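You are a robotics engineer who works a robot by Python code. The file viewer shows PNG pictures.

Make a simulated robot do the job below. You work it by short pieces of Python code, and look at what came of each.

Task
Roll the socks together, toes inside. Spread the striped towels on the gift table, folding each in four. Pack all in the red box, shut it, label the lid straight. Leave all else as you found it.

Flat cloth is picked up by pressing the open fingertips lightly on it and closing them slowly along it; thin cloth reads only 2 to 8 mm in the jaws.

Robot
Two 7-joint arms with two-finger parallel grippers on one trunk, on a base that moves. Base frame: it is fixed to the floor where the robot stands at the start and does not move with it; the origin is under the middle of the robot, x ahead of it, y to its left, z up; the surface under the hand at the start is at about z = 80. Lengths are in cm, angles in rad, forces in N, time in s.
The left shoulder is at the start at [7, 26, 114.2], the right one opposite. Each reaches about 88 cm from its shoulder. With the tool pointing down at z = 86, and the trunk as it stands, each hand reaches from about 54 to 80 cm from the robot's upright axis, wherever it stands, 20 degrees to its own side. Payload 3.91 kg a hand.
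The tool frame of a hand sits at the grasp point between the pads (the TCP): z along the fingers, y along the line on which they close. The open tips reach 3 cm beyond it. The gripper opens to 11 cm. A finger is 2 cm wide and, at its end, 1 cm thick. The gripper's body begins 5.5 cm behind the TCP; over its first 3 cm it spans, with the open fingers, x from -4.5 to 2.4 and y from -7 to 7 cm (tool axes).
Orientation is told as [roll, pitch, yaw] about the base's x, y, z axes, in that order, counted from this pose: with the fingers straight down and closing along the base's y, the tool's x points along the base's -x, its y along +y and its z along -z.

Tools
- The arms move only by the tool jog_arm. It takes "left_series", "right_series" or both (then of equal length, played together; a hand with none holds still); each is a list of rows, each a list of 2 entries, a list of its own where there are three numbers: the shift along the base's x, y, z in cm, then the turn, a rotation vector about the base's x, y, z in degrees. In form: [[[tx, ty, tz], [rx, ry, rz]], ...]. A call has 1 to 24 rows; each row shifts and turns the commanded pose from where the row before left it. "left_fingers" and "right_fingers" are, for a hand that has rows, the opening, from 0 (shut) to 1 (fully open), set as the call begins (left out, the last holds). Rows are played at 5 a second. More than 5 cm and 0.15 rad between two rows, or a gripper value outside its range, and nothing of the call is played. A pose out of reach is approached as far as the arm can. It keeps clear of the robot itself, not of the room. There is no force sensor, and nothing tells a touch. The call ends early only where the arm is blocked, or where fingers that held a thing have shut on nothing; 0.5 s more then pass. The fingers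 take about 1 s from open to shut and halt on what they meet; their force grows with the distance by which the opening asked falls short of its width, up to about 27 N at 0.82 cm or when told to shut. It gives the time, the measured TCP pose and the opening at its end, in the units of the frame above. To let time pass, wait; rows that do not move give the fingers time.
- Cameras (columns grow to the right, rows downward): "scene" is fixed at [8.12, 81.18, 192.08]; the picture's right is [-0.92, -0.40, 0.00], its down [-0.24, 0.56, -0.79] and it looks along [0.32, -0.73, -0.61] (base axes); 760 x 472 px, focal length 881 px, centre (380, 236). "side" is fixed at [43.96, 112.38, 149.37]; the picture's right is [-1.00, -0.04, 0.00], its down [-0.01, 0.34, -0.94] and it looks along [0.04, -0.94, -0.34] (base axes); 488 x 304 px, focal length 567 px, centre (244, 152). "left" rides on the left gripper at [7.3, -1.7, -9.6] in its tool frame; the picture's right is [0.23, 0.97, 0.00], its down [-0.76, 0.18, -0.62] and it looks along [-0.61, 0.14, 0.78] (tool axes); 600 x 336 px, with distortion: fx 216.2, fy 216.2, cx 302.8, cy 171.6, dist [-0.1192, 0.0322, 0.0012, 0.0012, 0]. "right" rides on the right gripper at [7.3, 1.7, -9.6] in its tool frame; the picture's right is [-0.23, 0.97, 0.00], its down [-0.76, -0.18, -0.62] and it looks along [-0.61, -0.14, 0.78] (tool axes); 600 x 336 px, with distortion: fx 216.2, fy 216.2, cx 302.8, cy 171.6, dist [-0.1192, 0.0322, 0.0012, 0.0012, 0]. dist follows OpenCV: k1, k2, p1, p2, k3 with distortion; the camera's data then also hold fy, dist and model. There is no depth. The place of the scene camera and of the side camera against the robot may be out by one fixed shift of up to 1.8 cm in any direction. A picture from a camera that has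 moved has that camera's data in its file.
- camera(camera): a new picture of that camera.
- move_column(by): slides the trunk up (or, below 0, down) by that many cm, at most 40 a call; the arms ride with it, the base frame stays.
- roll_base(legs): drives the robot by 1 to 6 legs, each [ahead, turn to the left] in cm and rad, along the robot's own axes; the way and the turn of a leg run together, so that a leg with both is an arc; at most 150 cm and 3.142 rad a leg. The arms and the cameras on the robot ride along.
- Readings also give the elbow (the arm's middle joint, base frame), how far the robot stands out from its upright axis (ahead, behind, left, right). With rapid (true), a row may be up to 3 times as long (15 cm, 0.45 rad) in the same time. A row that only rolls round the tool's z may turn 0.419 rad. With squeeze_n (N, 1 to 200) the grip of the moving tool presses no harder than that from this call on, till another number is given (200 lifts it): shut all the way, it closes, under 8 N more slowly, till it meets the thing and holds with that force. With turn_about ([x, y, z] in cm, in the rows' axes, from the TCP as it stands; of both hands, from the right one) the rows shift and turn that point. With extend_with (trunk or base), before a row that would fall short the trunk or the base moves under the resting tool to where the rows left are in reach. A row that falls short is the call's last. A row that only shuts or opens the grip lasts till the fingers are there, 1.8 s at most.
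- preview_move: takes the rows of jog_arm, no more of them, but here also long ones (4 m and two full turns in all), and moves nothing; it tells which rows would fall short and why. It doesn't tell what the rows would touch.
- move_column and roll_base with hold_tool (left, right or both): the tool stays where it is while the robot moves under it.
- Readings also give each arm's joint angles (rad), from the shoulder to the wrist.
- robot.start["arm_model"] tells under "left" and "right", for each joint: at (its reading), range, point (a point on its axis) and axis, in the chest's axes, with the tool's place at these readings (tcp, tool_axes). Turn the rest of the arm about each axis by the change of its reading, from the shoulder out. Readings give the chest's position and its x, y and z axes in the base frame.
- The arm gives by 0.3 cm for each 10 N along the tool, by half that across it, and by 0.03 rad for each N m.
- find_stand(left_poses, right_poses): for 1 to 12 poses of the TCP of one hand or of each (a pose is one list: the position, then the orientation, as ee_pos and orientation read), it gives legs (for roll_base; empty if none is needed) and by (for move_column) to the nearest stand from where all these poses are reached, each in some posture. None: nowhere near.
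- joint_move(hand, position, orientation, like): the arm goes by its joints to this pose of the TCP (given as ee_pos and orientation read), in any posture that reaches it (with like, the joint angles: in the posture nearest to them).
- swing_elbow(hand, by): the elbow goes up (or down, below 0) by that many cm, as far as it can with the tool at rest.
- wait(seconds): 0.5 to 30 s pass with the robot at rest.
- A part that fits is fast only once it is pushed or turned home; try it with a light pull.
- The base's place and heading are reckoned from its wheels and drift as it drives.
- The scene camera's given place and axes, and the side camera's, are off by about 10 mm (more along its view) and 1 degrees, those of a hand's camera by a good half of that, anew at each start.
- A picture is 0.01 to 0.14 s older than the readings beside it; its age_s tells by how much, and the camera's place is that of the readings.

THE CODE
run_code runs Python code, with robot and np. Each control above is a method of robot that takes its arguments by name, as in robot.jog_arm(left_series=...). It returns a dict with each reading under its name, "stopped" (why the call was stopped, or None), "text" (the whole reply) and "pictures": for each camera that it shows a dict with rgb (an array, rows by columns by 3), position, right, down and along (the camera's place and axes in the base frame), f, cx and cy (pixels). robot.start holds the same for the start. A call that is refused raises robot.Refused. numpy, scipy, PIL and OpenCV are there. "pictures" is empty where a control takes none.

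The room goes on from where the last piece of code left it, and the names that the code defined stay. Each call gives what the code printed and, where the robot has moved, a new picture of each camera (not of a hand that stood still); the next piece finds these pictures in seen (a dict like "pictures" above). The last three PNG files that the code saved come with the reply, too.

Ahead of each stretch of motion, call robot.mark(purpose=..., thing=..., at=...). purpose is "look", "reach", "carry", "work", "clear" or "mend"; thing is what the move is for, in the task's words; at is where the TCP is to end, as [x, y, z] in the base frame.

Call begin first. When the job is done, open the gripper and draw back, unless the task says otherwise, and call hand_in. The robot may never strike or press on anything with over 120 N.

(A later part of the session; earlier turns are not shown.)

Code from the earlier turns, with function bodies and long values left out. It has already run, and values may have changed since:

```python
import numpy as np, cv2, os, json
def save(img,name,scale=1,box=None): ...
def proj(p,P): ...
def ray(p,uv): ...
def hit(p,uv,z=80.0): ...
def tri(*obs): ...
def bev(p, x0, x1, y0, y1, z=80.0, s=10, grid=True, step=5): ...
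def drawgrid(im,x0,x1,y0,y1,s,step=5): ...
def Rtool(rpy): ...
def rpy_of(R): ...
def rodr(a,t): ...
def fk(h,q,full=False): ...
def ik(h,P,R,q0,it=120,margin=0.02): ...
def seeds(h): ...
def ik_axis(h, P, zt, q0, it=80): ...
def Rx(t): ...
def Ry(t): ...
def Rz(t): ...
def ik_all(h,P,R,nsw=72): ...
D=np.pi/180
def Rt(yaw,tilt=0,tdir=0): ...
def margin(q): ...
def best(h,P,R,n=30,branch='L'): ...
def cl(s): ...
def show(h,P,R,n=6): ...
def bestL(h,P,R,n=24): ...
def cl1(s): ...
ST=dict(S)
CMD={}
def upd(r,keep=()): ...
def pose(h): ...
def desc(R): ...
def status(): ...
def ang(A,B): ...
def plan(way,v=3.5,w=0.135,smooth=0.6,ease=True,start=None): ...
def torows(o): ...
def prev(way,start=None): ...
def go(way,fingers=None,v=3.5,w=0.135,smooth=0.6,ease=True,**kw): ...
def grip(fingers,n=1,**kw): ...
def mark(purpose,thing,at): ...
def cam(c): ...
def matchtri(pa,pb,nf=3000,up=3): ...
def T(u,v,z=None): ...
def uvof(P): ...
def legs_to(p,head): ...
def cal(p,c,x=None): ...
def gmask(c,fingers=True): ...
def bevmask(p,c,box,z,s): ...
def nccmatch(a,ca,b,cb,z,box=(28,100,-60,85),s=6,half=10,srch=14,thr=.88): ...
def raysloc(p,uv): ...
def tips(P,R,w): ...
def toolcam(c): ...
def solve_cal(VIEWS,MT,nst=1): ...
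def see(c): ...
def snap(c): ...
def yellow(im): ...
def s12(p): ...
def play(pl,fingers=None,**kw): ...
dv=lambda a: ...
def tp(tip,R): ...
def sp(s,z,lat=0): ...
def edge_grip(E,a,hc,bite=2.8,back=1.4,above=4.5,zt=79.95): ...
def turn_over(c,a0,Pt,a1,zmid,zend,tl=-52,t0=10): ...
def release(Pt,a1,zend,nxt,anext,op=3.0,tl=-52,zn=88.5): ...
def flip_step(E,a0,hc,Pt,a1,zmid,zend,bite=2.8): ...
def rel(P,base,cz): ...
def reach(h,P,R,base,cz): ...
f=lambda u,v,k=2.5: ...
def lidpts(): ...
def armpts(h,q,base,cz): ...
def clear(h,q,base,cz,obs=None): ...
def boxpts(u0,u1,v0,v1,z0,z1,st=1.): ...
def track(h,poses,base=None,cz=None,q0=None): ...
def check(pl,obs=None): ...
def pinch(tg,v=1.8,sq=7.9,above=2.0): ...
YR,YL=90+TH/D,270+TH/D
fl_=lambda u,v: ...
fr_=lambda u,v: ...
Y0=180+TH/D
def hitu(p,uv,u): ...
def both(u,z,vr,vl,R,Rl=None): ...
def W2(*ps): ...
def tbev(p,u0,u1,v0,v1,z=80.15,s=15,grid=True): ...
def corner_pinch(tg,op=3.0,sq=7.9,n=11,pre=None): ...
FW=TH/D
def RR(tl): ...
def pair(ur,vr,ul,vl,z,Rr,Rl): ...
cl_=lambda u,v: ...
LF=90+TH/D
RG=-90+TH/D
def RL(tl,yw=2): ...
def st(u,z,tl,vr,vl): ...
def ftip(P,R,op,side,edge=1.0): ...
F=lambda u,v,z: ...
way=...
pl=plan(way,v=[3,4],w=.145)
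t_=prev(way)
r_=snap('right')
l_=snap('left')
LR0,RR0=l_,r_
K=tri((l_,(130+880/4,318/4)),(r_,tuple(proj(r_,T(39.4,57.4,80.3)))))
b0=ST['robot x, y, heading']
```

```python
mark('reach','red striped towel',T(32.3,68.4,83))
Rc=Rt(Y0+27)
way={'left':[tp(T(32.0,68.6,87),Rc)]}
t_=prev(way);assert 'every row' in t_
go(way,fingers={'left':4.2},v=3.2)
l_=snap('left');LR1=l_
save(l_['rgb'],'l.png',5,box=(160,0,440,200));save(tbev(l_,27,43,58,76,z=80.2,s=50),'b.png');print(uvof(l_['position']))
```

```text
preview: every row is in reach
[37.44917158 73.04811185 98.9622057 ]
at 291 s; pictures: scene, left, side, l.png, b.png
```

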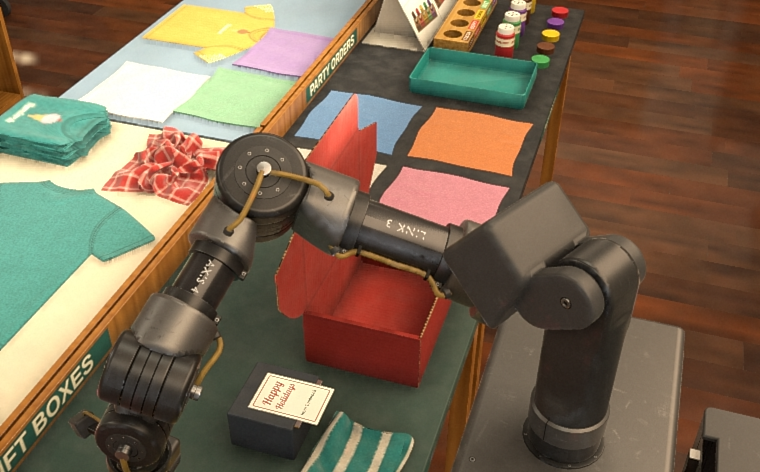

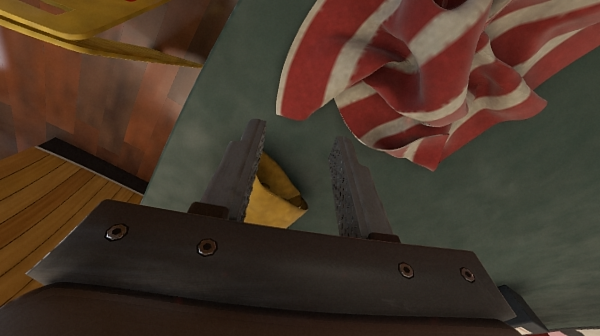

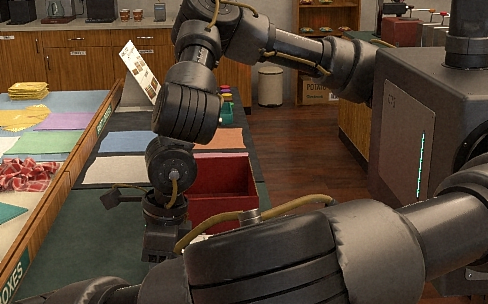

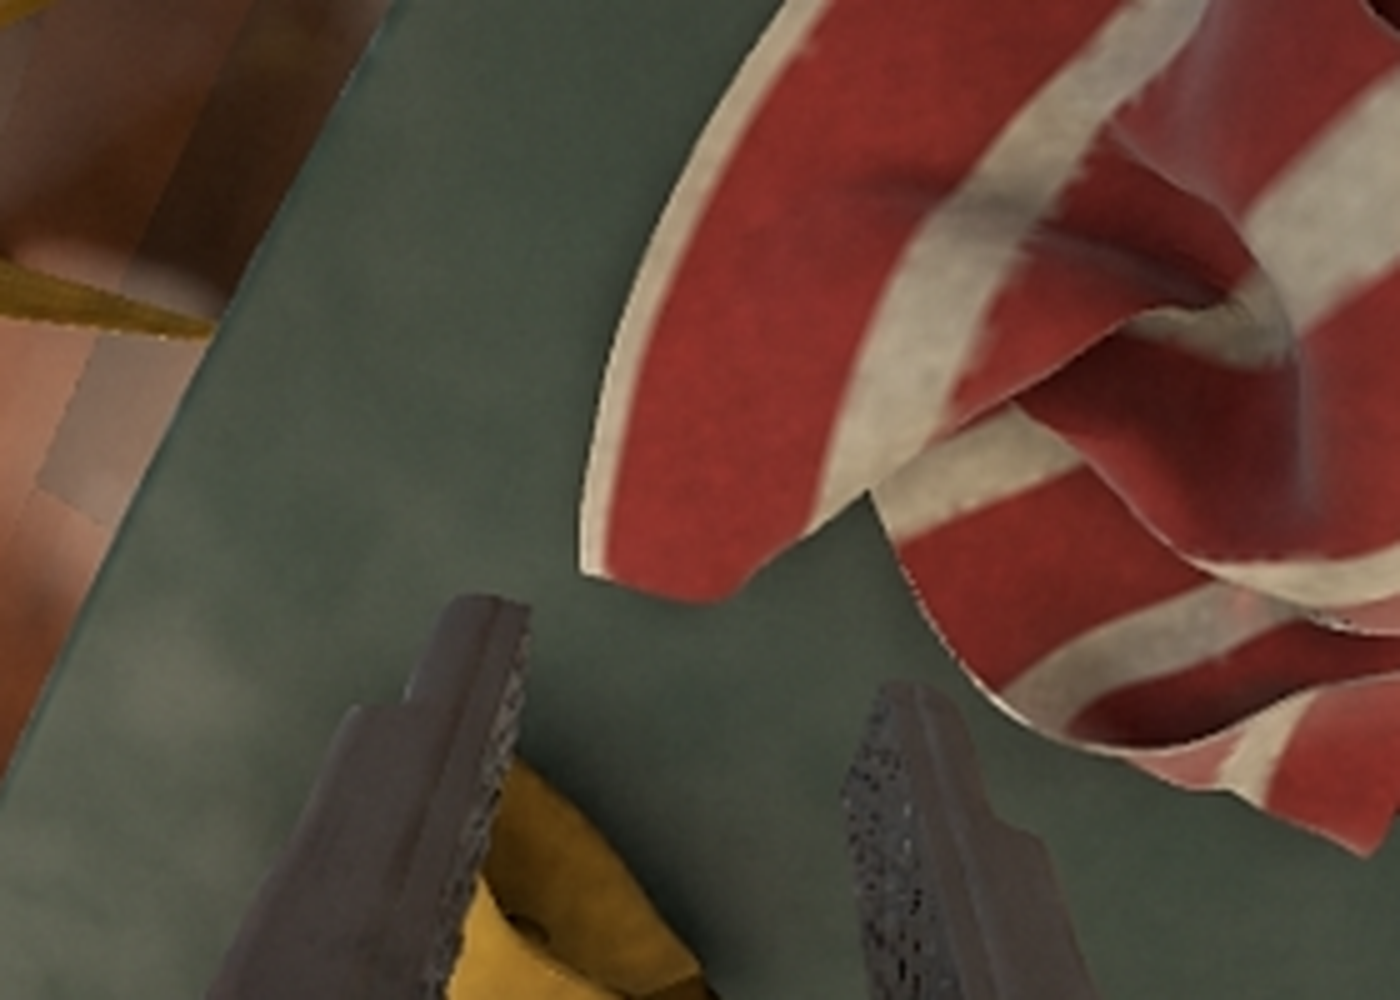

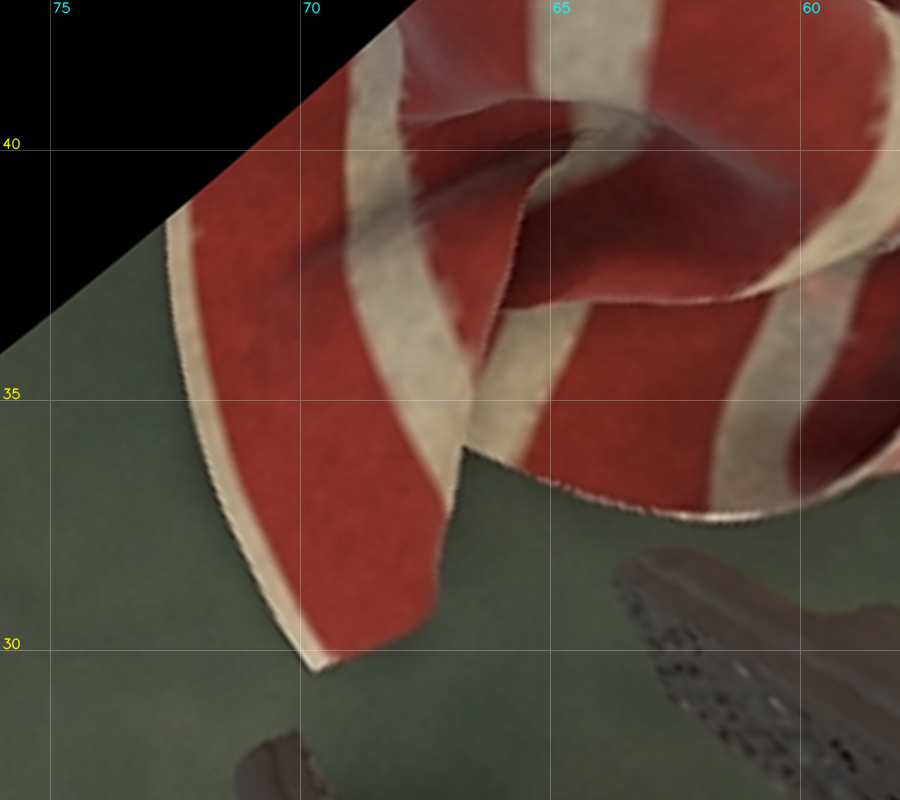

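```python
Rc=Rt(YL+27)
mark('reach','red striped towel',T(33.9,70.8,83))
t_=prev({'left':[tp(T(32.2,69.9,82),Rc),tp(T(32.2,69.9,80),Rc),tp(T(33.9,70.8,80),Rc)]});assert 'every row' in t_
sh=(1.7*dv(FW+27)).tolist()
pl=plan({'left':[tp(T(32.2,69.9,83),Rc)]},w=.3) 
corner_pinch({'left':(T(32.25,69.9),Rc,79.97,sh)},op=3.8,n=13)
status()
```

```text
preview: every row is in reach
press {'left': [-0.11, 0.12, 0.23]}
grip {'left': 0.29} press {'left': [-0.08, 0.07, 0.22]} dt 3.1999999999999886
t 297.3 stopped None base [8.66, 29.71, 0.099] chest [8.66, 29.96, 124.23]
  left [63.33, 73.87, 83.19] yaw/tilt/dir [-57.3, 0.4, -57.0] grip 0.29 q [1.46, 0.64, -1.95, 1.19, -1.12, 0.08, 1.06]
  right [59.81, 35.75, 100.92] yaw/tilt/dir [-173.8, 10.2, 5.0] grip 3.97 q [1.95, -0.07, -2.03, 1.67, -1.08, 0.16, 0.16]
at 297 s; pictures: scene, left, side, a.png
```

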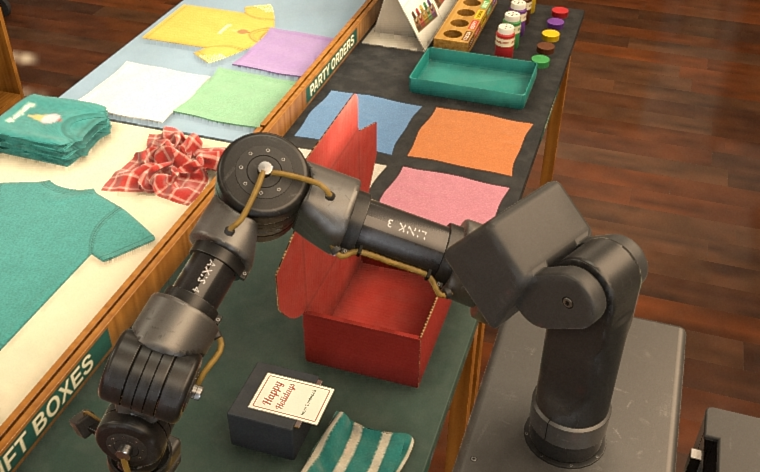

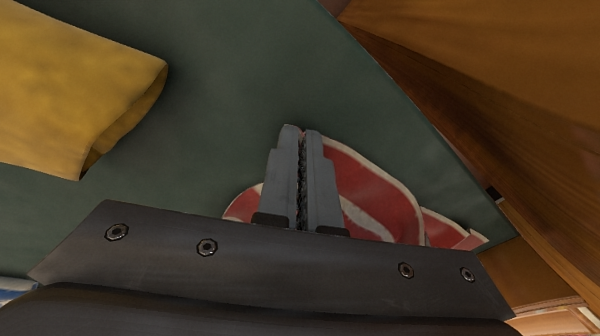

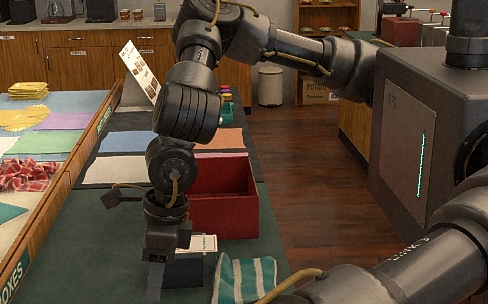

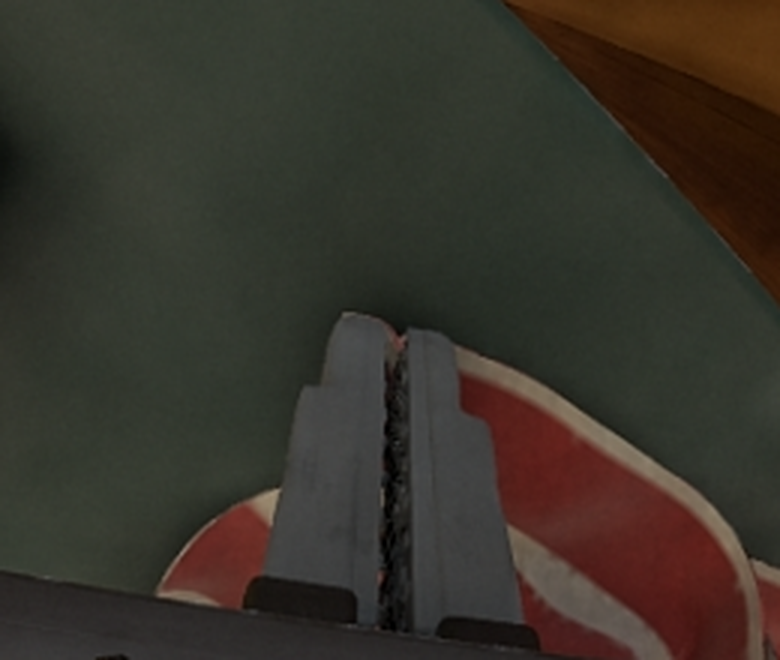

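```python
b0=ST['robot x, y, heading']
for a in (24,26,28,30):
    base=[b0[0],b0[1],b0[2]+a*D]
    o=[reach('right',*tp(T(41,55.8,80.6),Rt(YR-5,22,FW)),base,124.2),reach('right',*tp(T(36,55,80.6),Rt(YR-10,10,FW)),base,124.2),reach('right',*tp(T(32,54.7,80),Rt(YR-13)),base,124.2),reach('right',*tp(T(34,54.3,80),Rt(YR-13)),base,124.2),
       reach('left',*tp(T(33.9,70.8,82),Rt(YL+20,14,FW+25)),base,124.2),reach('left',*tp(T(33.9,70.8,82),Rt(YL+20,20,FW+15)),base,124.2),reach('right',*CMD['right'],base,124.2)]
    print(a,o)
```

```text
24 [0.28, 0.21, 0.2, 0.17, 0.41, 0.51, 0.36]
26 [0.33, 0.28, 0.28, 0.25, 0.35, 0.48, 0.34]
28 [0.31, 0.33, 0.34, 0.32, 0.3, 0.42, 0.31]
30 [0.35, 0.39, 0.4, 0.39, 0.23, 0.37, 0.27]
at 297 s; pictures: none, as the robot has not moved
```

```python
mark('reach','red striped towel',T(40,55.8,84))
go({'left':[tp(T(33.7,70.8,81.8),Rt(YL+20,15,FW+20))]},fingers={'left':0},v=1.2,w=.11,squeeze_n=24)
r=upd(robot.roll_base(legs=[[0,26*D]],hold_tool='both'));print(r['stopped']);print(r['text'][:600]);status()
print(uvof(pose('left')[0]),uvof(pose('right')[0]))
```

```text
None
t: 303.3
left_ee_pos: [62.52, 73.73, 84.64]
left_orientation: [0.262, -0.002, -1.121]
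left_grip_width: 0.26
left_joint angles: [1.45, -0.007, -1.981, 0.801, -0.998, 0.007, 0.785]
left_elbow: [34.3, 72.9, 118.5]
right_ee_pos: [59.83, 35.77, 100.87]
right_orientation: [0.005, 0.178, -3.033]
right_grip_width: 3.97
right_joint angles: [2.028, 0.456, -2.145, 2.185, -1.143, -0.014, 0.52]
right_elbow: [63.3, 16.5, 138.2]
trunk travel left (down, up): [-75.2, 18.8]
robot x, y, heading: [8.63, 29.78, 0.555]
stands out: [73.0, 28.0, 33.0, 48.0]
chest position: [8.71, 30.02, 124.23]
chest axes: [[0.8496,
t 303.3 stopped None base [8.63, 29.78, 0.555] chest [8.71, 30.02, 124.23]
  left [62.52, 73.73, 84.64] yaw/tilt/dir [-64.2, 15.0, 25.0] grip 0.26 q [1.45, -0.01, -1.98, 0.8, -1.0, 0.01, 0.78]
  right [59.83, 35.77, 100.87] yaw/tilt/dir [-173.8, 10.2, 5.0] grip 3.97 q [2.03, 0.46, -2.14, 2.18, -1.14, -0.01, 0.52]
[32.86954762 70.69130964 84.64      ] [ 26.24097647  33.21785578 100.87      ]
at 303 s; pictures: scene, left, side
```

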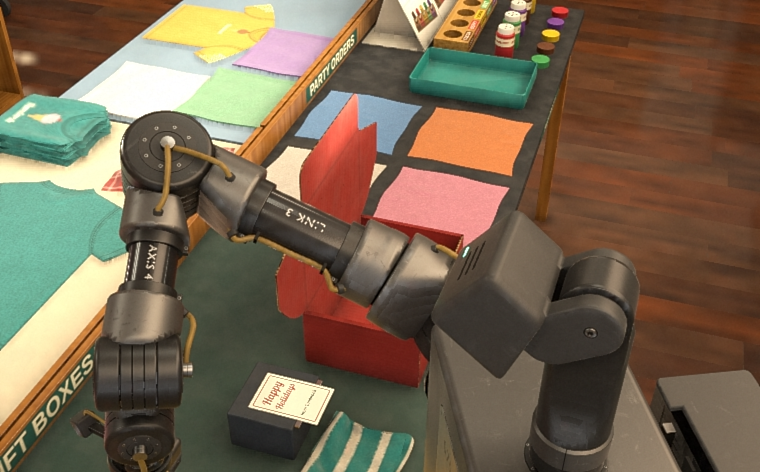

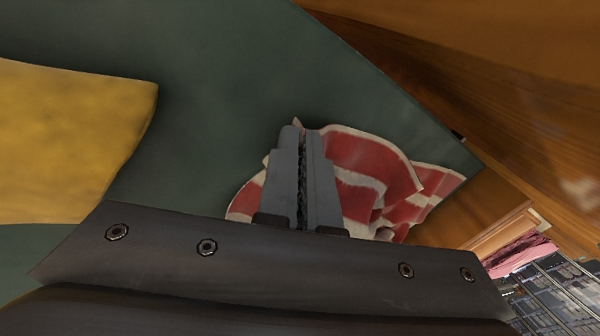

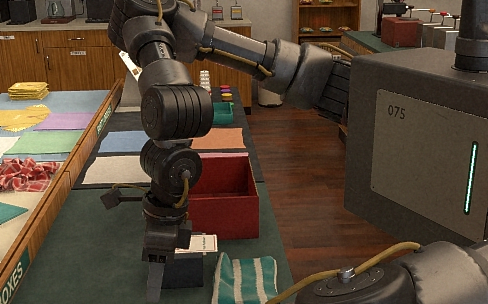

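```python
Rs=Rt(YR-5,18,FW)
way={'right':[tp(T(40.3,54.5,87.5),Rs)]}
t_=prev(way);assert 'every row' in t_
go(way,fingers={'right':0.0},v=3.5,w=.148)
status()
r_=snap('right');RR1=r_
save(r_['rgb'],'r.png',4,box=(130,0,480,230));save(tbev(r_,27,47,46,66,z=80.2,s=45),'b.png');print(uvof(r_['position']))
```

```text
preview: every row is in reach
t 306.3 stopped None base [8.63, 29.78, 0.555] chest [8.71, 29.99, 124.29]
  left [62.53, 73.7, 84.66] yaw/tilt/dir [-64.1, 15.0, 25.0] grip 0.26 q [1.45, -0.01, -1.98, 0.8, -1.0, 0.01, 0.78]
  right [70.71, 58.27, 90.38] yaw/tilt/dir [90.9, 17.8, 5.0] grip 0.0 q [1.58, -0.07, -2.05, 0.91, -1.17, -0.02, 1.57]
[33.48695248 47.76682447 99.20476856]
at 306 s; pictures: scene, right, side, r.png, b.png
```

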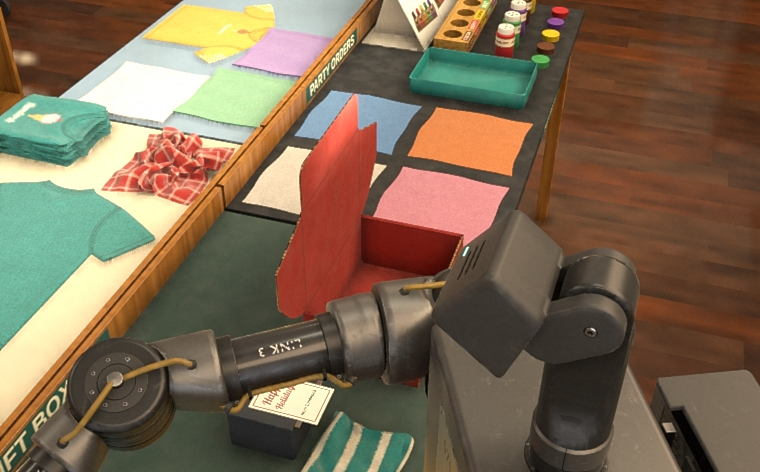

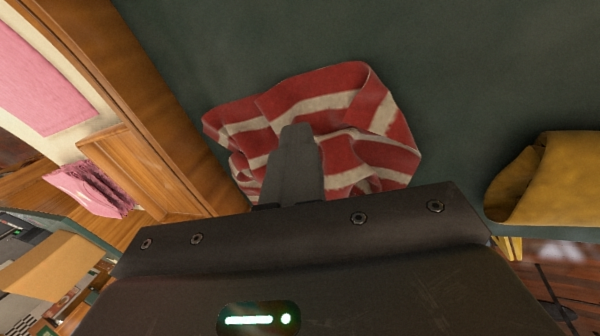

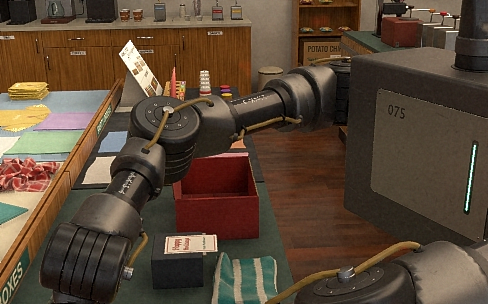

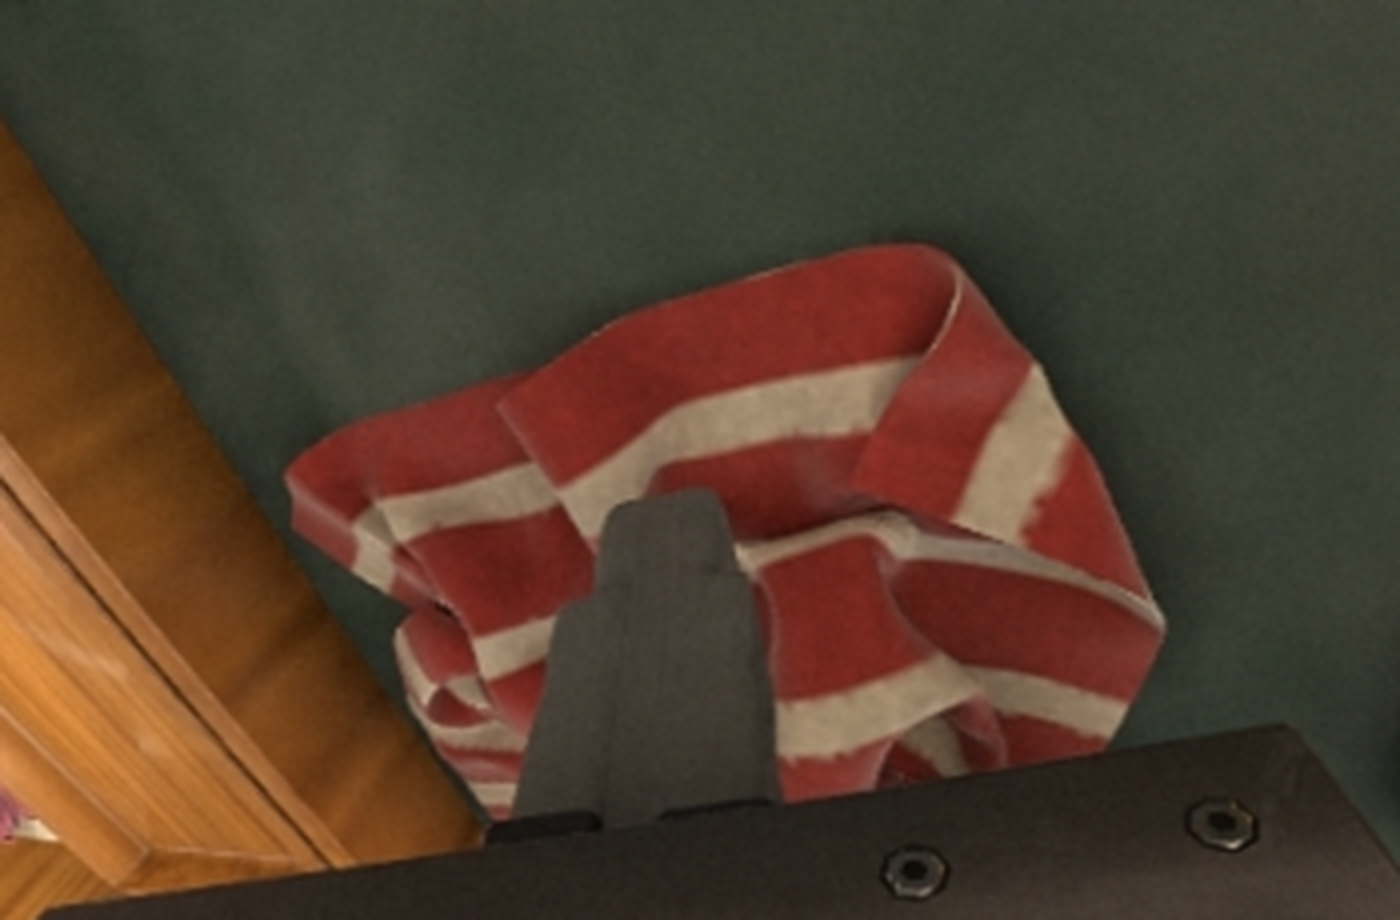

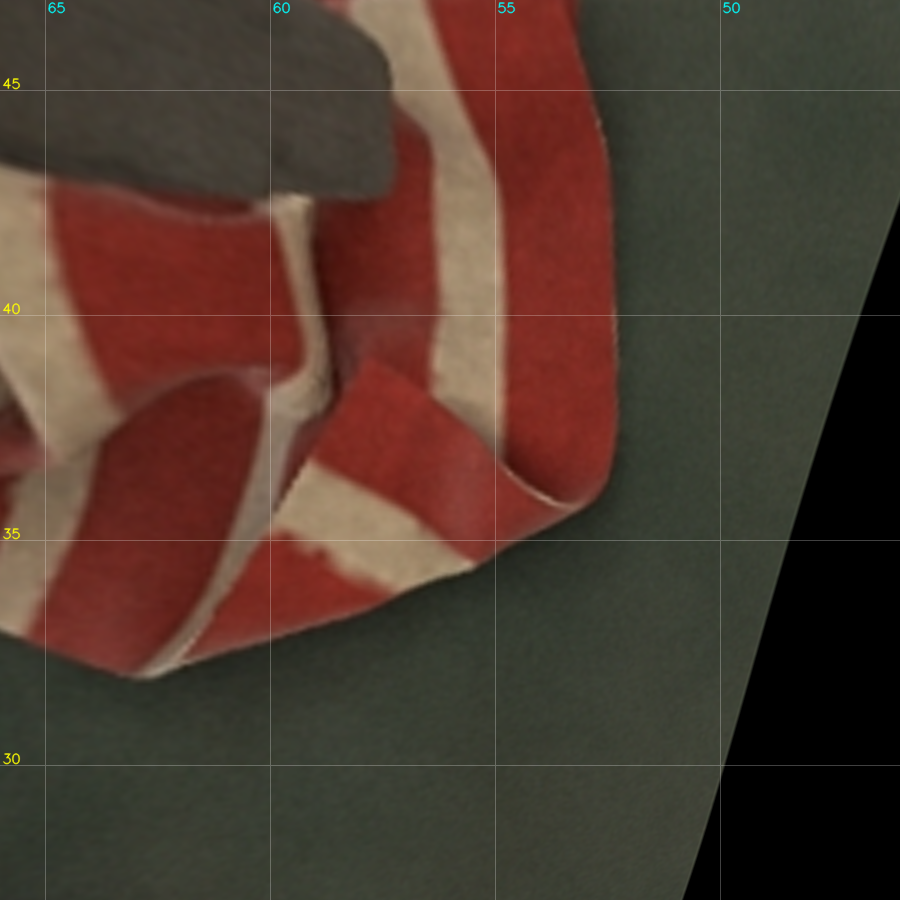

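```python
mark('work','red striped towel',T(30,54.2,84))
way={'right':[tp(T(40.0,55.2,82.5),Rt(YR-6,13,FW)),tp(T(39.6,55.3,80.65),Rt(YR-6,11,FW)),tp(T(37.3,55.4,80.8),Rt(YR-8,5,FW)),tp(T(34.3,55.2,81.8),Rt(YR-10,0,FW)),tp(T(31.5,54.8,81.3),Rt(YR-12)),tp(T(29.5,54.5,80.8),Rt(YR-13))]}
t_=prev(way);assert 'every row' in t_
go(way,v=[2.5,1.3,1.3,1.4,1.4,1.3],smooth=.35)
go({'right':[tp(T(31.5,54.0,84.0),Rt(YR-13))]},fingers={'right':3.8},v=2,ease=False)
r_=snap('right');RR1=r_
save(r_['rgb'],'r.png',4,box=(130,0,480,230));save(tbev(r_,25,45,46,66,z=80.2,s=45),'b.png');print(uvof(r_['position']))
```

```text
preview: every row is in reach
[27.67416382 47.73695648 97.13319544]
at 310 s; pictures: scene, right, side, r.png, b.png
```

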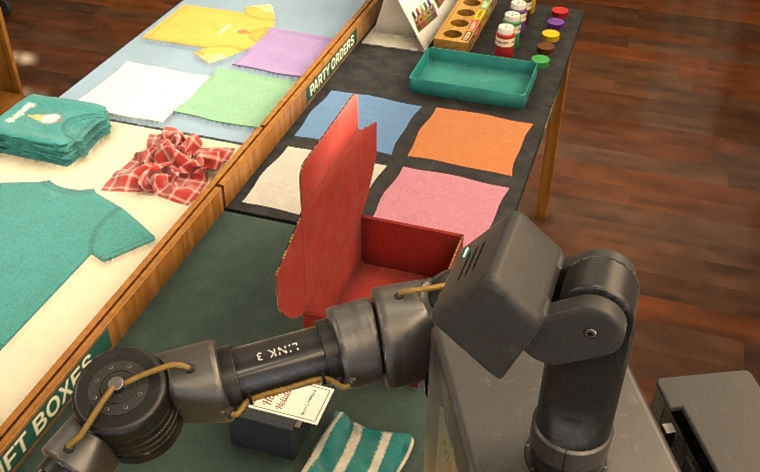

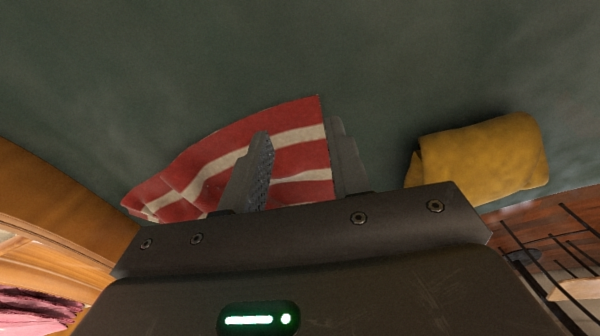

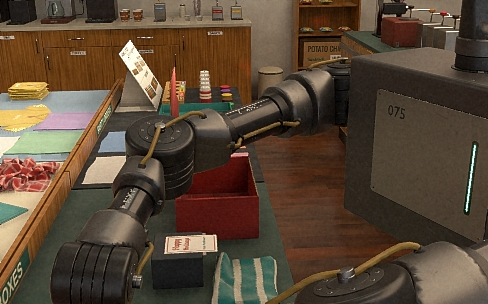

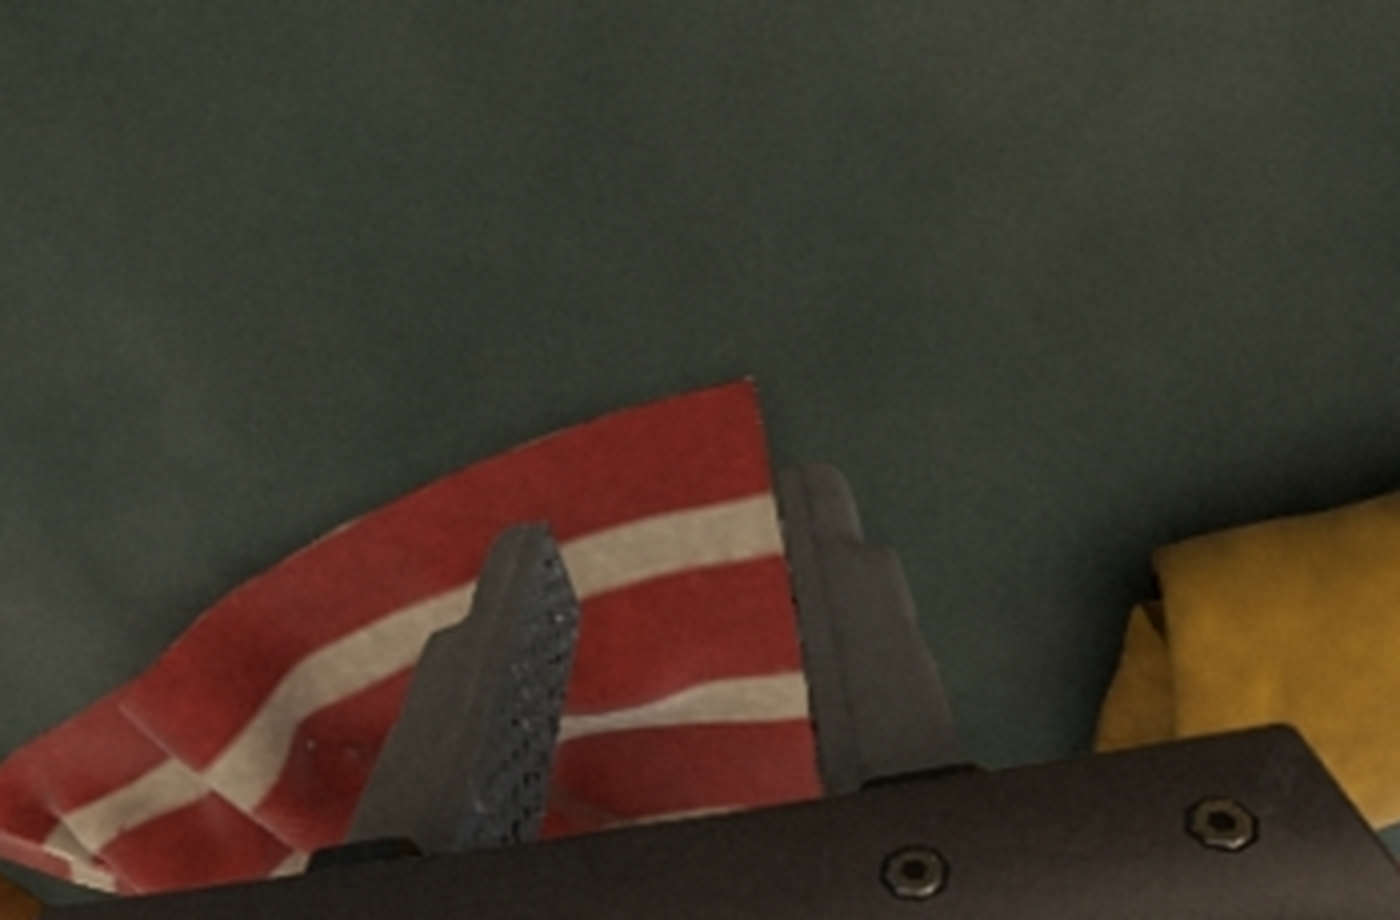

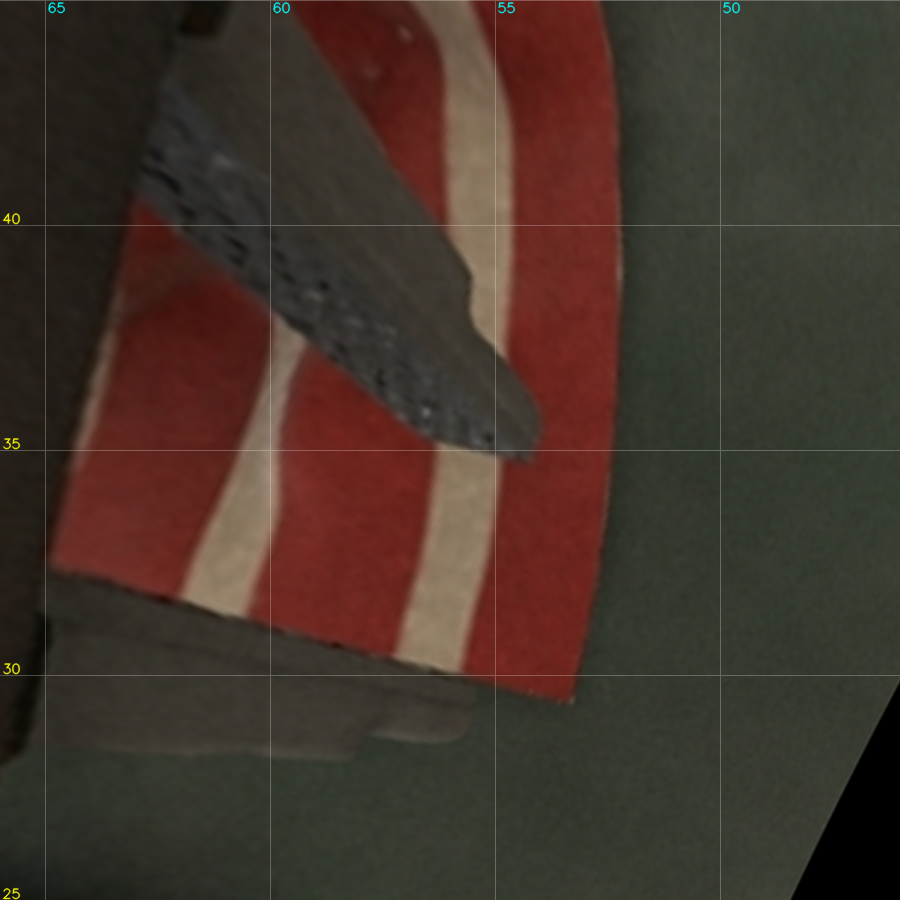

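```python
mark('reach','red striped towel',T(33.8,54,83))
corner_pinch({'right':(T(32.1,54.25),Rt(YR-11),79.94,(1.7*dv(FW-11)).tolist())},op=3.8,n=13)
status()
```

```text
press {'right': [-0.02, -0.01, 0.18]}
grip {'right': 0.26} press {'right': [0.04, 0.03, 0.18]} dt 3.0
t 314.1 stopped None base [8.63, 29.78, 0.555] chest [8.66, 29.98, 124.23]
  left [62.49, 73.69, 84.69] yaw/tilt/dir [-64.1, 15.0, 25.0] grip 0.26 q [1.45, -0.01, -1.98, 0.8, -1.0, 0.01, 0.78]
  right [65.2, 57.18, 83.12] yaw/tilt/dir [84.8, 0.2, 85.0] grip 0.26 q [1.42, -0.1, -1.97, 0.7, -1.2, 0.19, 1.52]
at 314 s; pictures: scene, right, side, a.png
```

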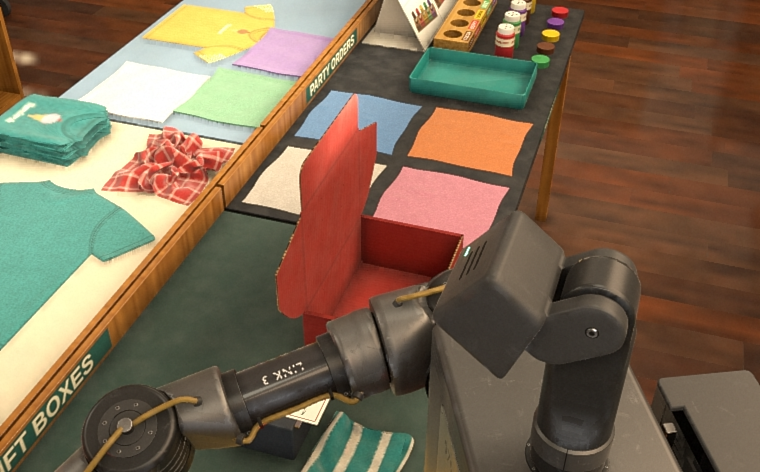

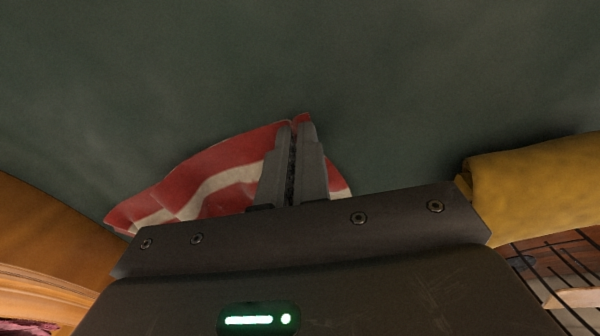

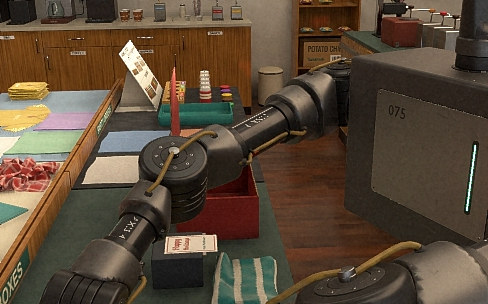

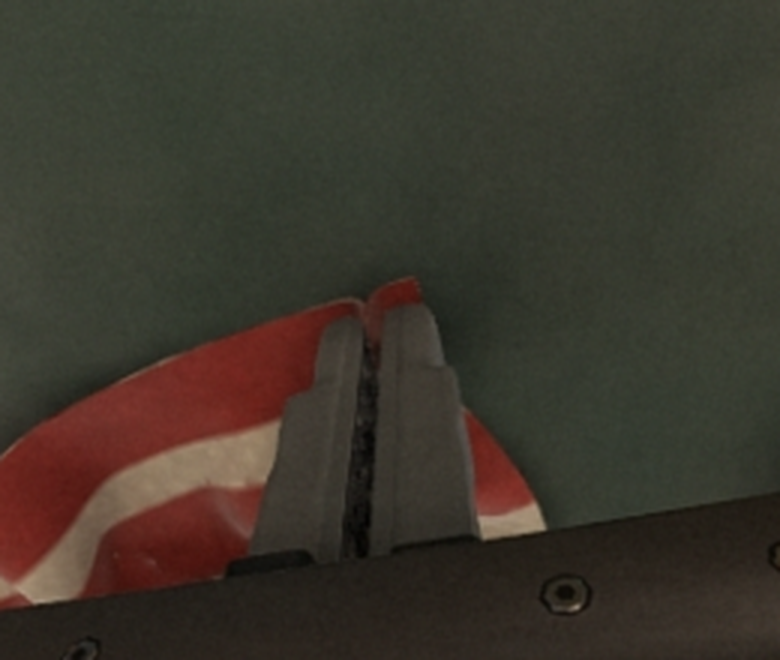

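```python
b1=ST['robot x, y, heading'];b0=[b1[0],b1[1],b1[2]-26*D]
for u,vr_,tl in ((44,40,35),(42,40,35),(44,37,35),(44,35,35),(46,33,35),(44,33,40)):
    a,b=RR(tl);pr,plf=both(u,116,vr_,vr_+25,a,b)
    print(u,vr_,tl,[reach('right',*pr,b1,124.2),reach('left',*plf,b1,124.2),reach('right',*pr,b0,124.2),reach('left',*plf,b0,124.2)])
save(np.hstack([tbev(RR0,-2,32,10,78,z=80.6,s=11),tbev(LR0,-2,32,10,78,z=80.6,s=11)]),'b.png')
save(tbev(RR1,8,32,52,76,z=80.3,s=30),'b2.png')
```

```text
44 40 35 [0.3, 0.33, 0.1, 0.41]
42 40 35 [0.3, 0.41, 0.12, 0.41]
44 37 35 [0.29, 0.29, 0.19, 0.41]
44 35 35 [0.28, 0.26, 0.24, 0.41]
46 33 35 [0.27, 0.13, 0.27, 0.41]
44 33 40 [0.24, 0.31, 0.31, 0.41]
at 314 s; pictures: b.png, b2.png
```

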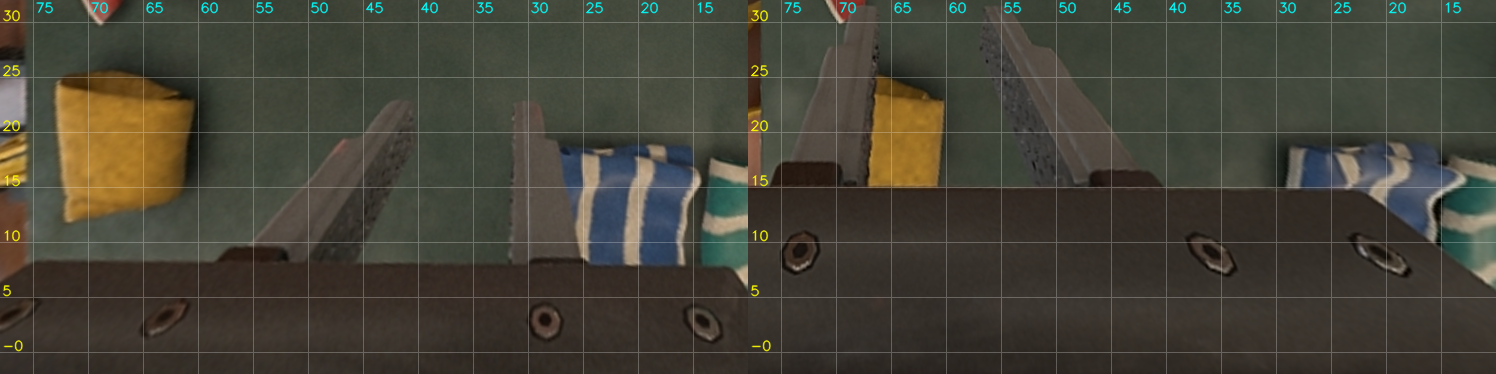

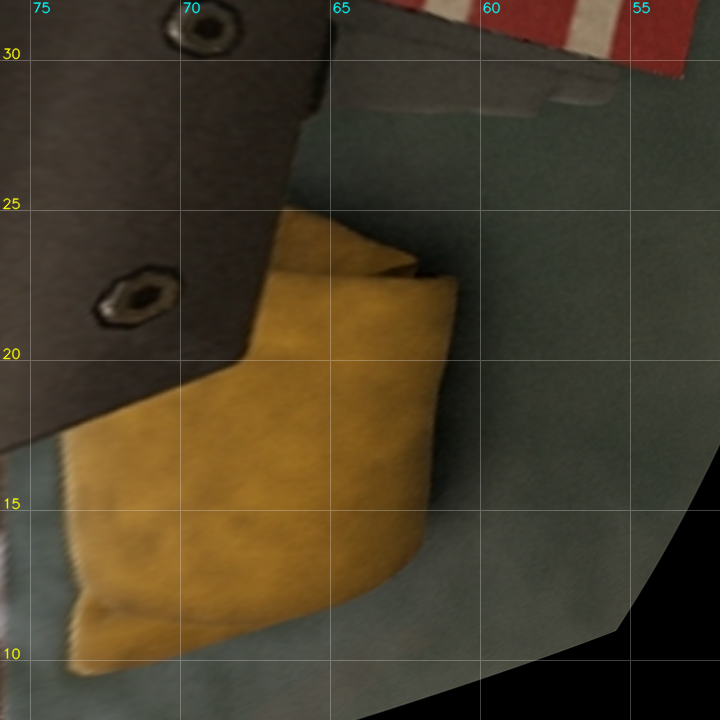

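```python
vr,vl=32.4,57.5
mark('work','red striped towel',T(42.7,vr,118.4))
a,b=RR(38)
way=W2(pair(34,53,34,70.6,84.5,Rt(YR-9,3,FW),Rt(YL+16,15,FW+15)),pair(39.5,44,39.5,68,101,Rt(YR-3,22,FW),Rt(YL+6,26,FW+6)),both(44.5,116,vr,vl,a,b))
pl=plan(way,v=[2,3.2,3.2]);check(pl);t_=prev(way)
assert 'every row' in t_
play(pl,{'right':0,'left':0},squeeze_n=24)
print(ST['left_grip_width'],ST['right_grip_width'])
if min(ST['left_grip_width'],ST['right_grip_width'])>0.12:
    r=upd(robot.roll_base(legs=[[0,-26*D]],hold_tool='both'));print(r['stopped'])
status()
r_=snap('right');l_=snap('left');save(r_['rgb'],'r.png',2);save(l_['rgb'],'l.png',2)
```

```text
right rows 16 hand clearance 35.5 arm axis clearance 34.3 ik ok True
left rows 16 hand clearance 58.1 arm axis clearance 66.0 ik ok True
preview: every row is in reach
0.23 0.23
None
t 322.9 stopped None base [8.76, 29.92, 0.11] chest [8.73, 30.03, 124.25]
  left [73.47, 62.04, 118.33] yaw/tilt/dir [-83.8, 38.0, 6.0] grip 0.23 q [2.03, 0.56, -1.79, 1.6, -1.24, -0.18, 1.03]
  right [76.23, 37.18, 118.32] yaw/tilt/dir [96.2, 38.0, 6.0] grip 0.23 q [2.15, -0.09, -2.06, 1.29, -1.08, 0.05, 1.42]
at 323 s; pictures: scene, right, left, side, r.png, l.png
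```

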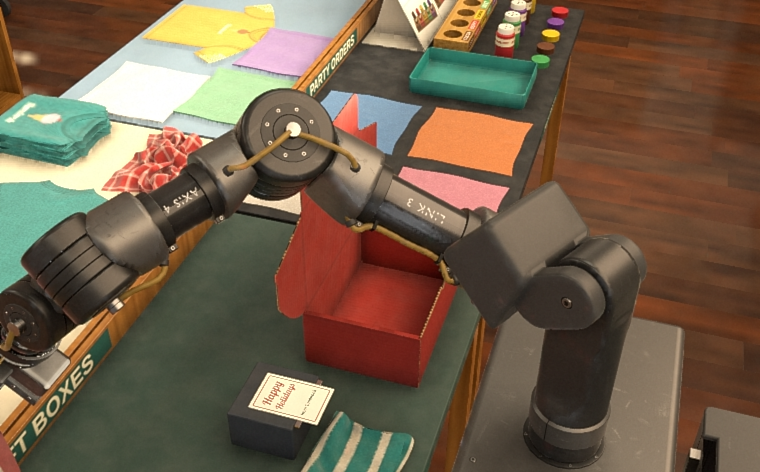

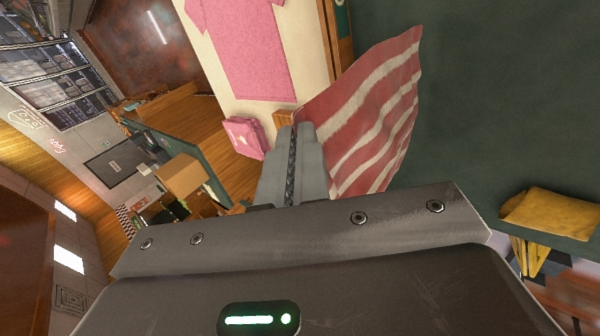

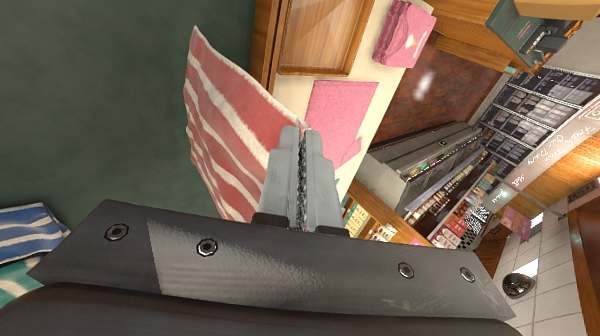

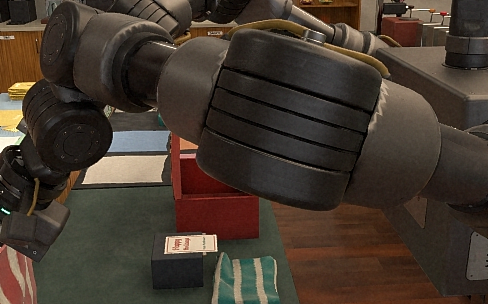

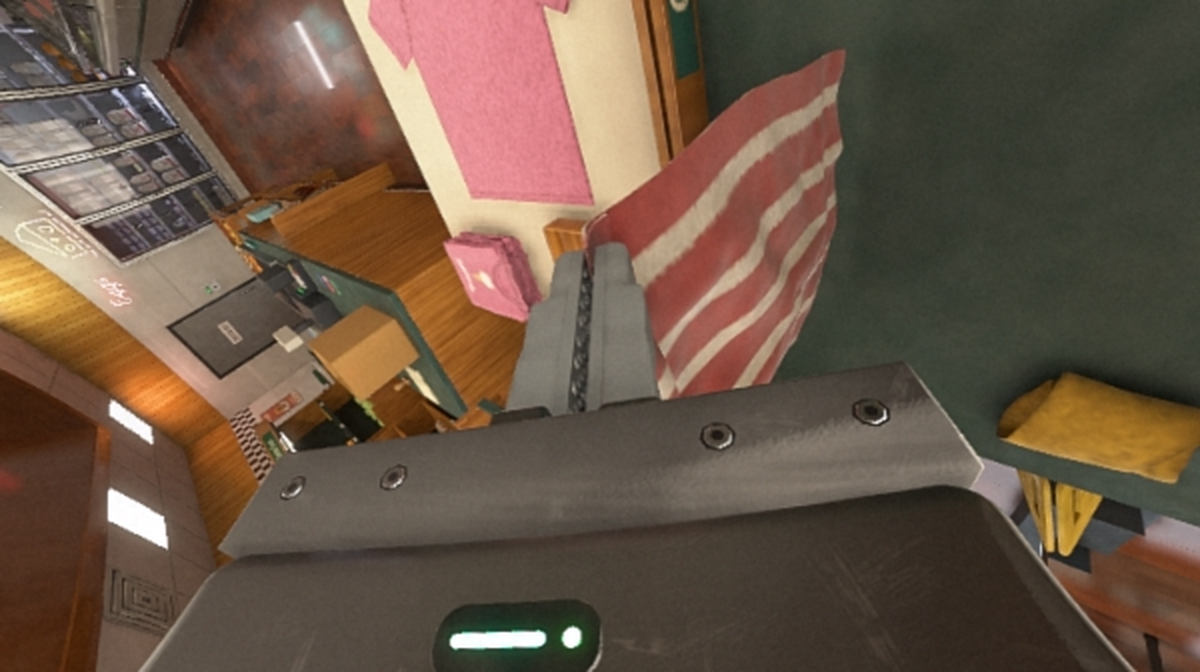

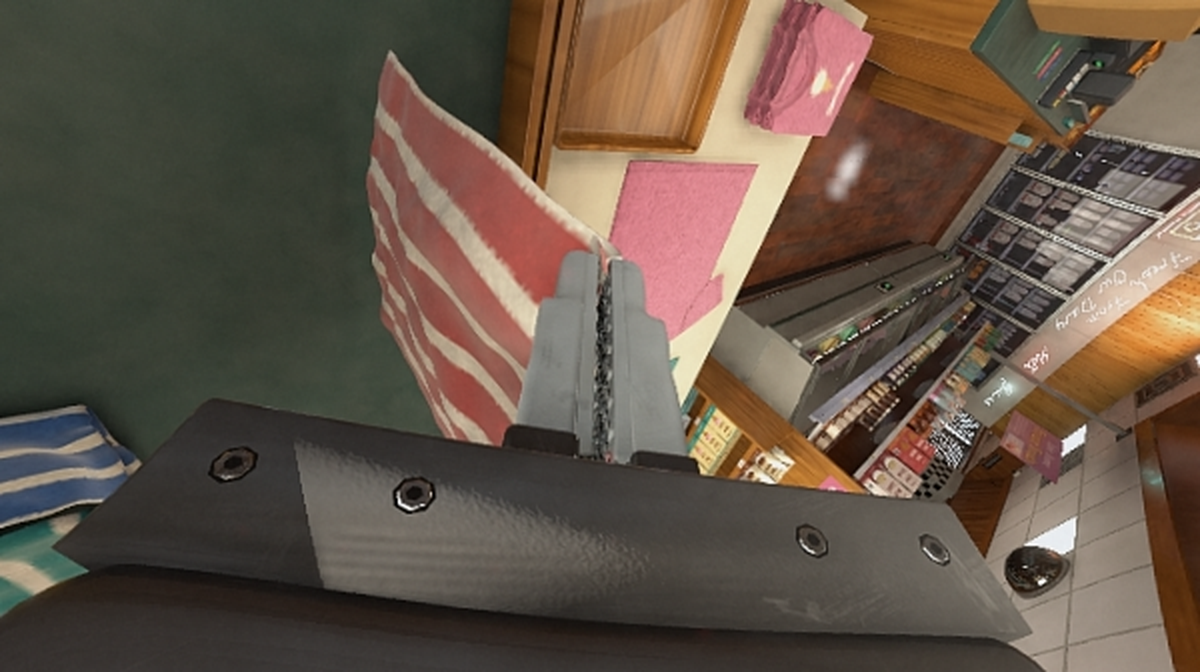

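```python
mark('work','red striped towel',T(6.6,vr,83.6))
way=W2(st(44.3,112.6,35,vr,vl),st(30,99.3,22,vr,vl),st(15,85.4,8,vr,vl),st(10.8,82,3,vr,vl),st(6.6,80.8,0,vr,vl))
pl=plan(way,v=[3,3.2,3.2,2.5,1.8]);check(pl);t_=prev(way)
assert 'every row' in t_
play(pl)
status()
r_=snap('right');l_=snap('left');save(r_['rgb'],'r.png',2);save(l_['rgb'],'l.png',2)
save(np.hstack([tbev(l_,-3,45,40,72,z=80.15,s=18),tbev(r_,-3,45,18,50,z=80.15,s=18)]),'b.png')
```

```text
right rows 19 hand clearance 19.1 arm axis clearance 29.8 ik ok True
left rows 19 hand clearance 49.1 arm axis clearance 54.3 ik ok True
preview: every row is in reach
t 327.3 stopped None base [8.76, 29.92, 0.11] chest [8.71, 30.0, 124.23]
  left [37.81, 57.83, 83.9] yaw/tilt/dir [-83.9, 0.1, -84.0] grip 0.26 q [1.45, 0.61, -2.11, 2.36, -1.19, -0.48, 1.68]
  right [40.36, 32.84, 83.86] yaw/tilt/dir [95.8, 0.3, 6.0] grip 0.23 q [1.55, -0.17, -2.13, 2.02, -1.07, -0.25, 2.14]
at 327 s; pictures: scene, right, left, side, r.png, l.png, b.png
```

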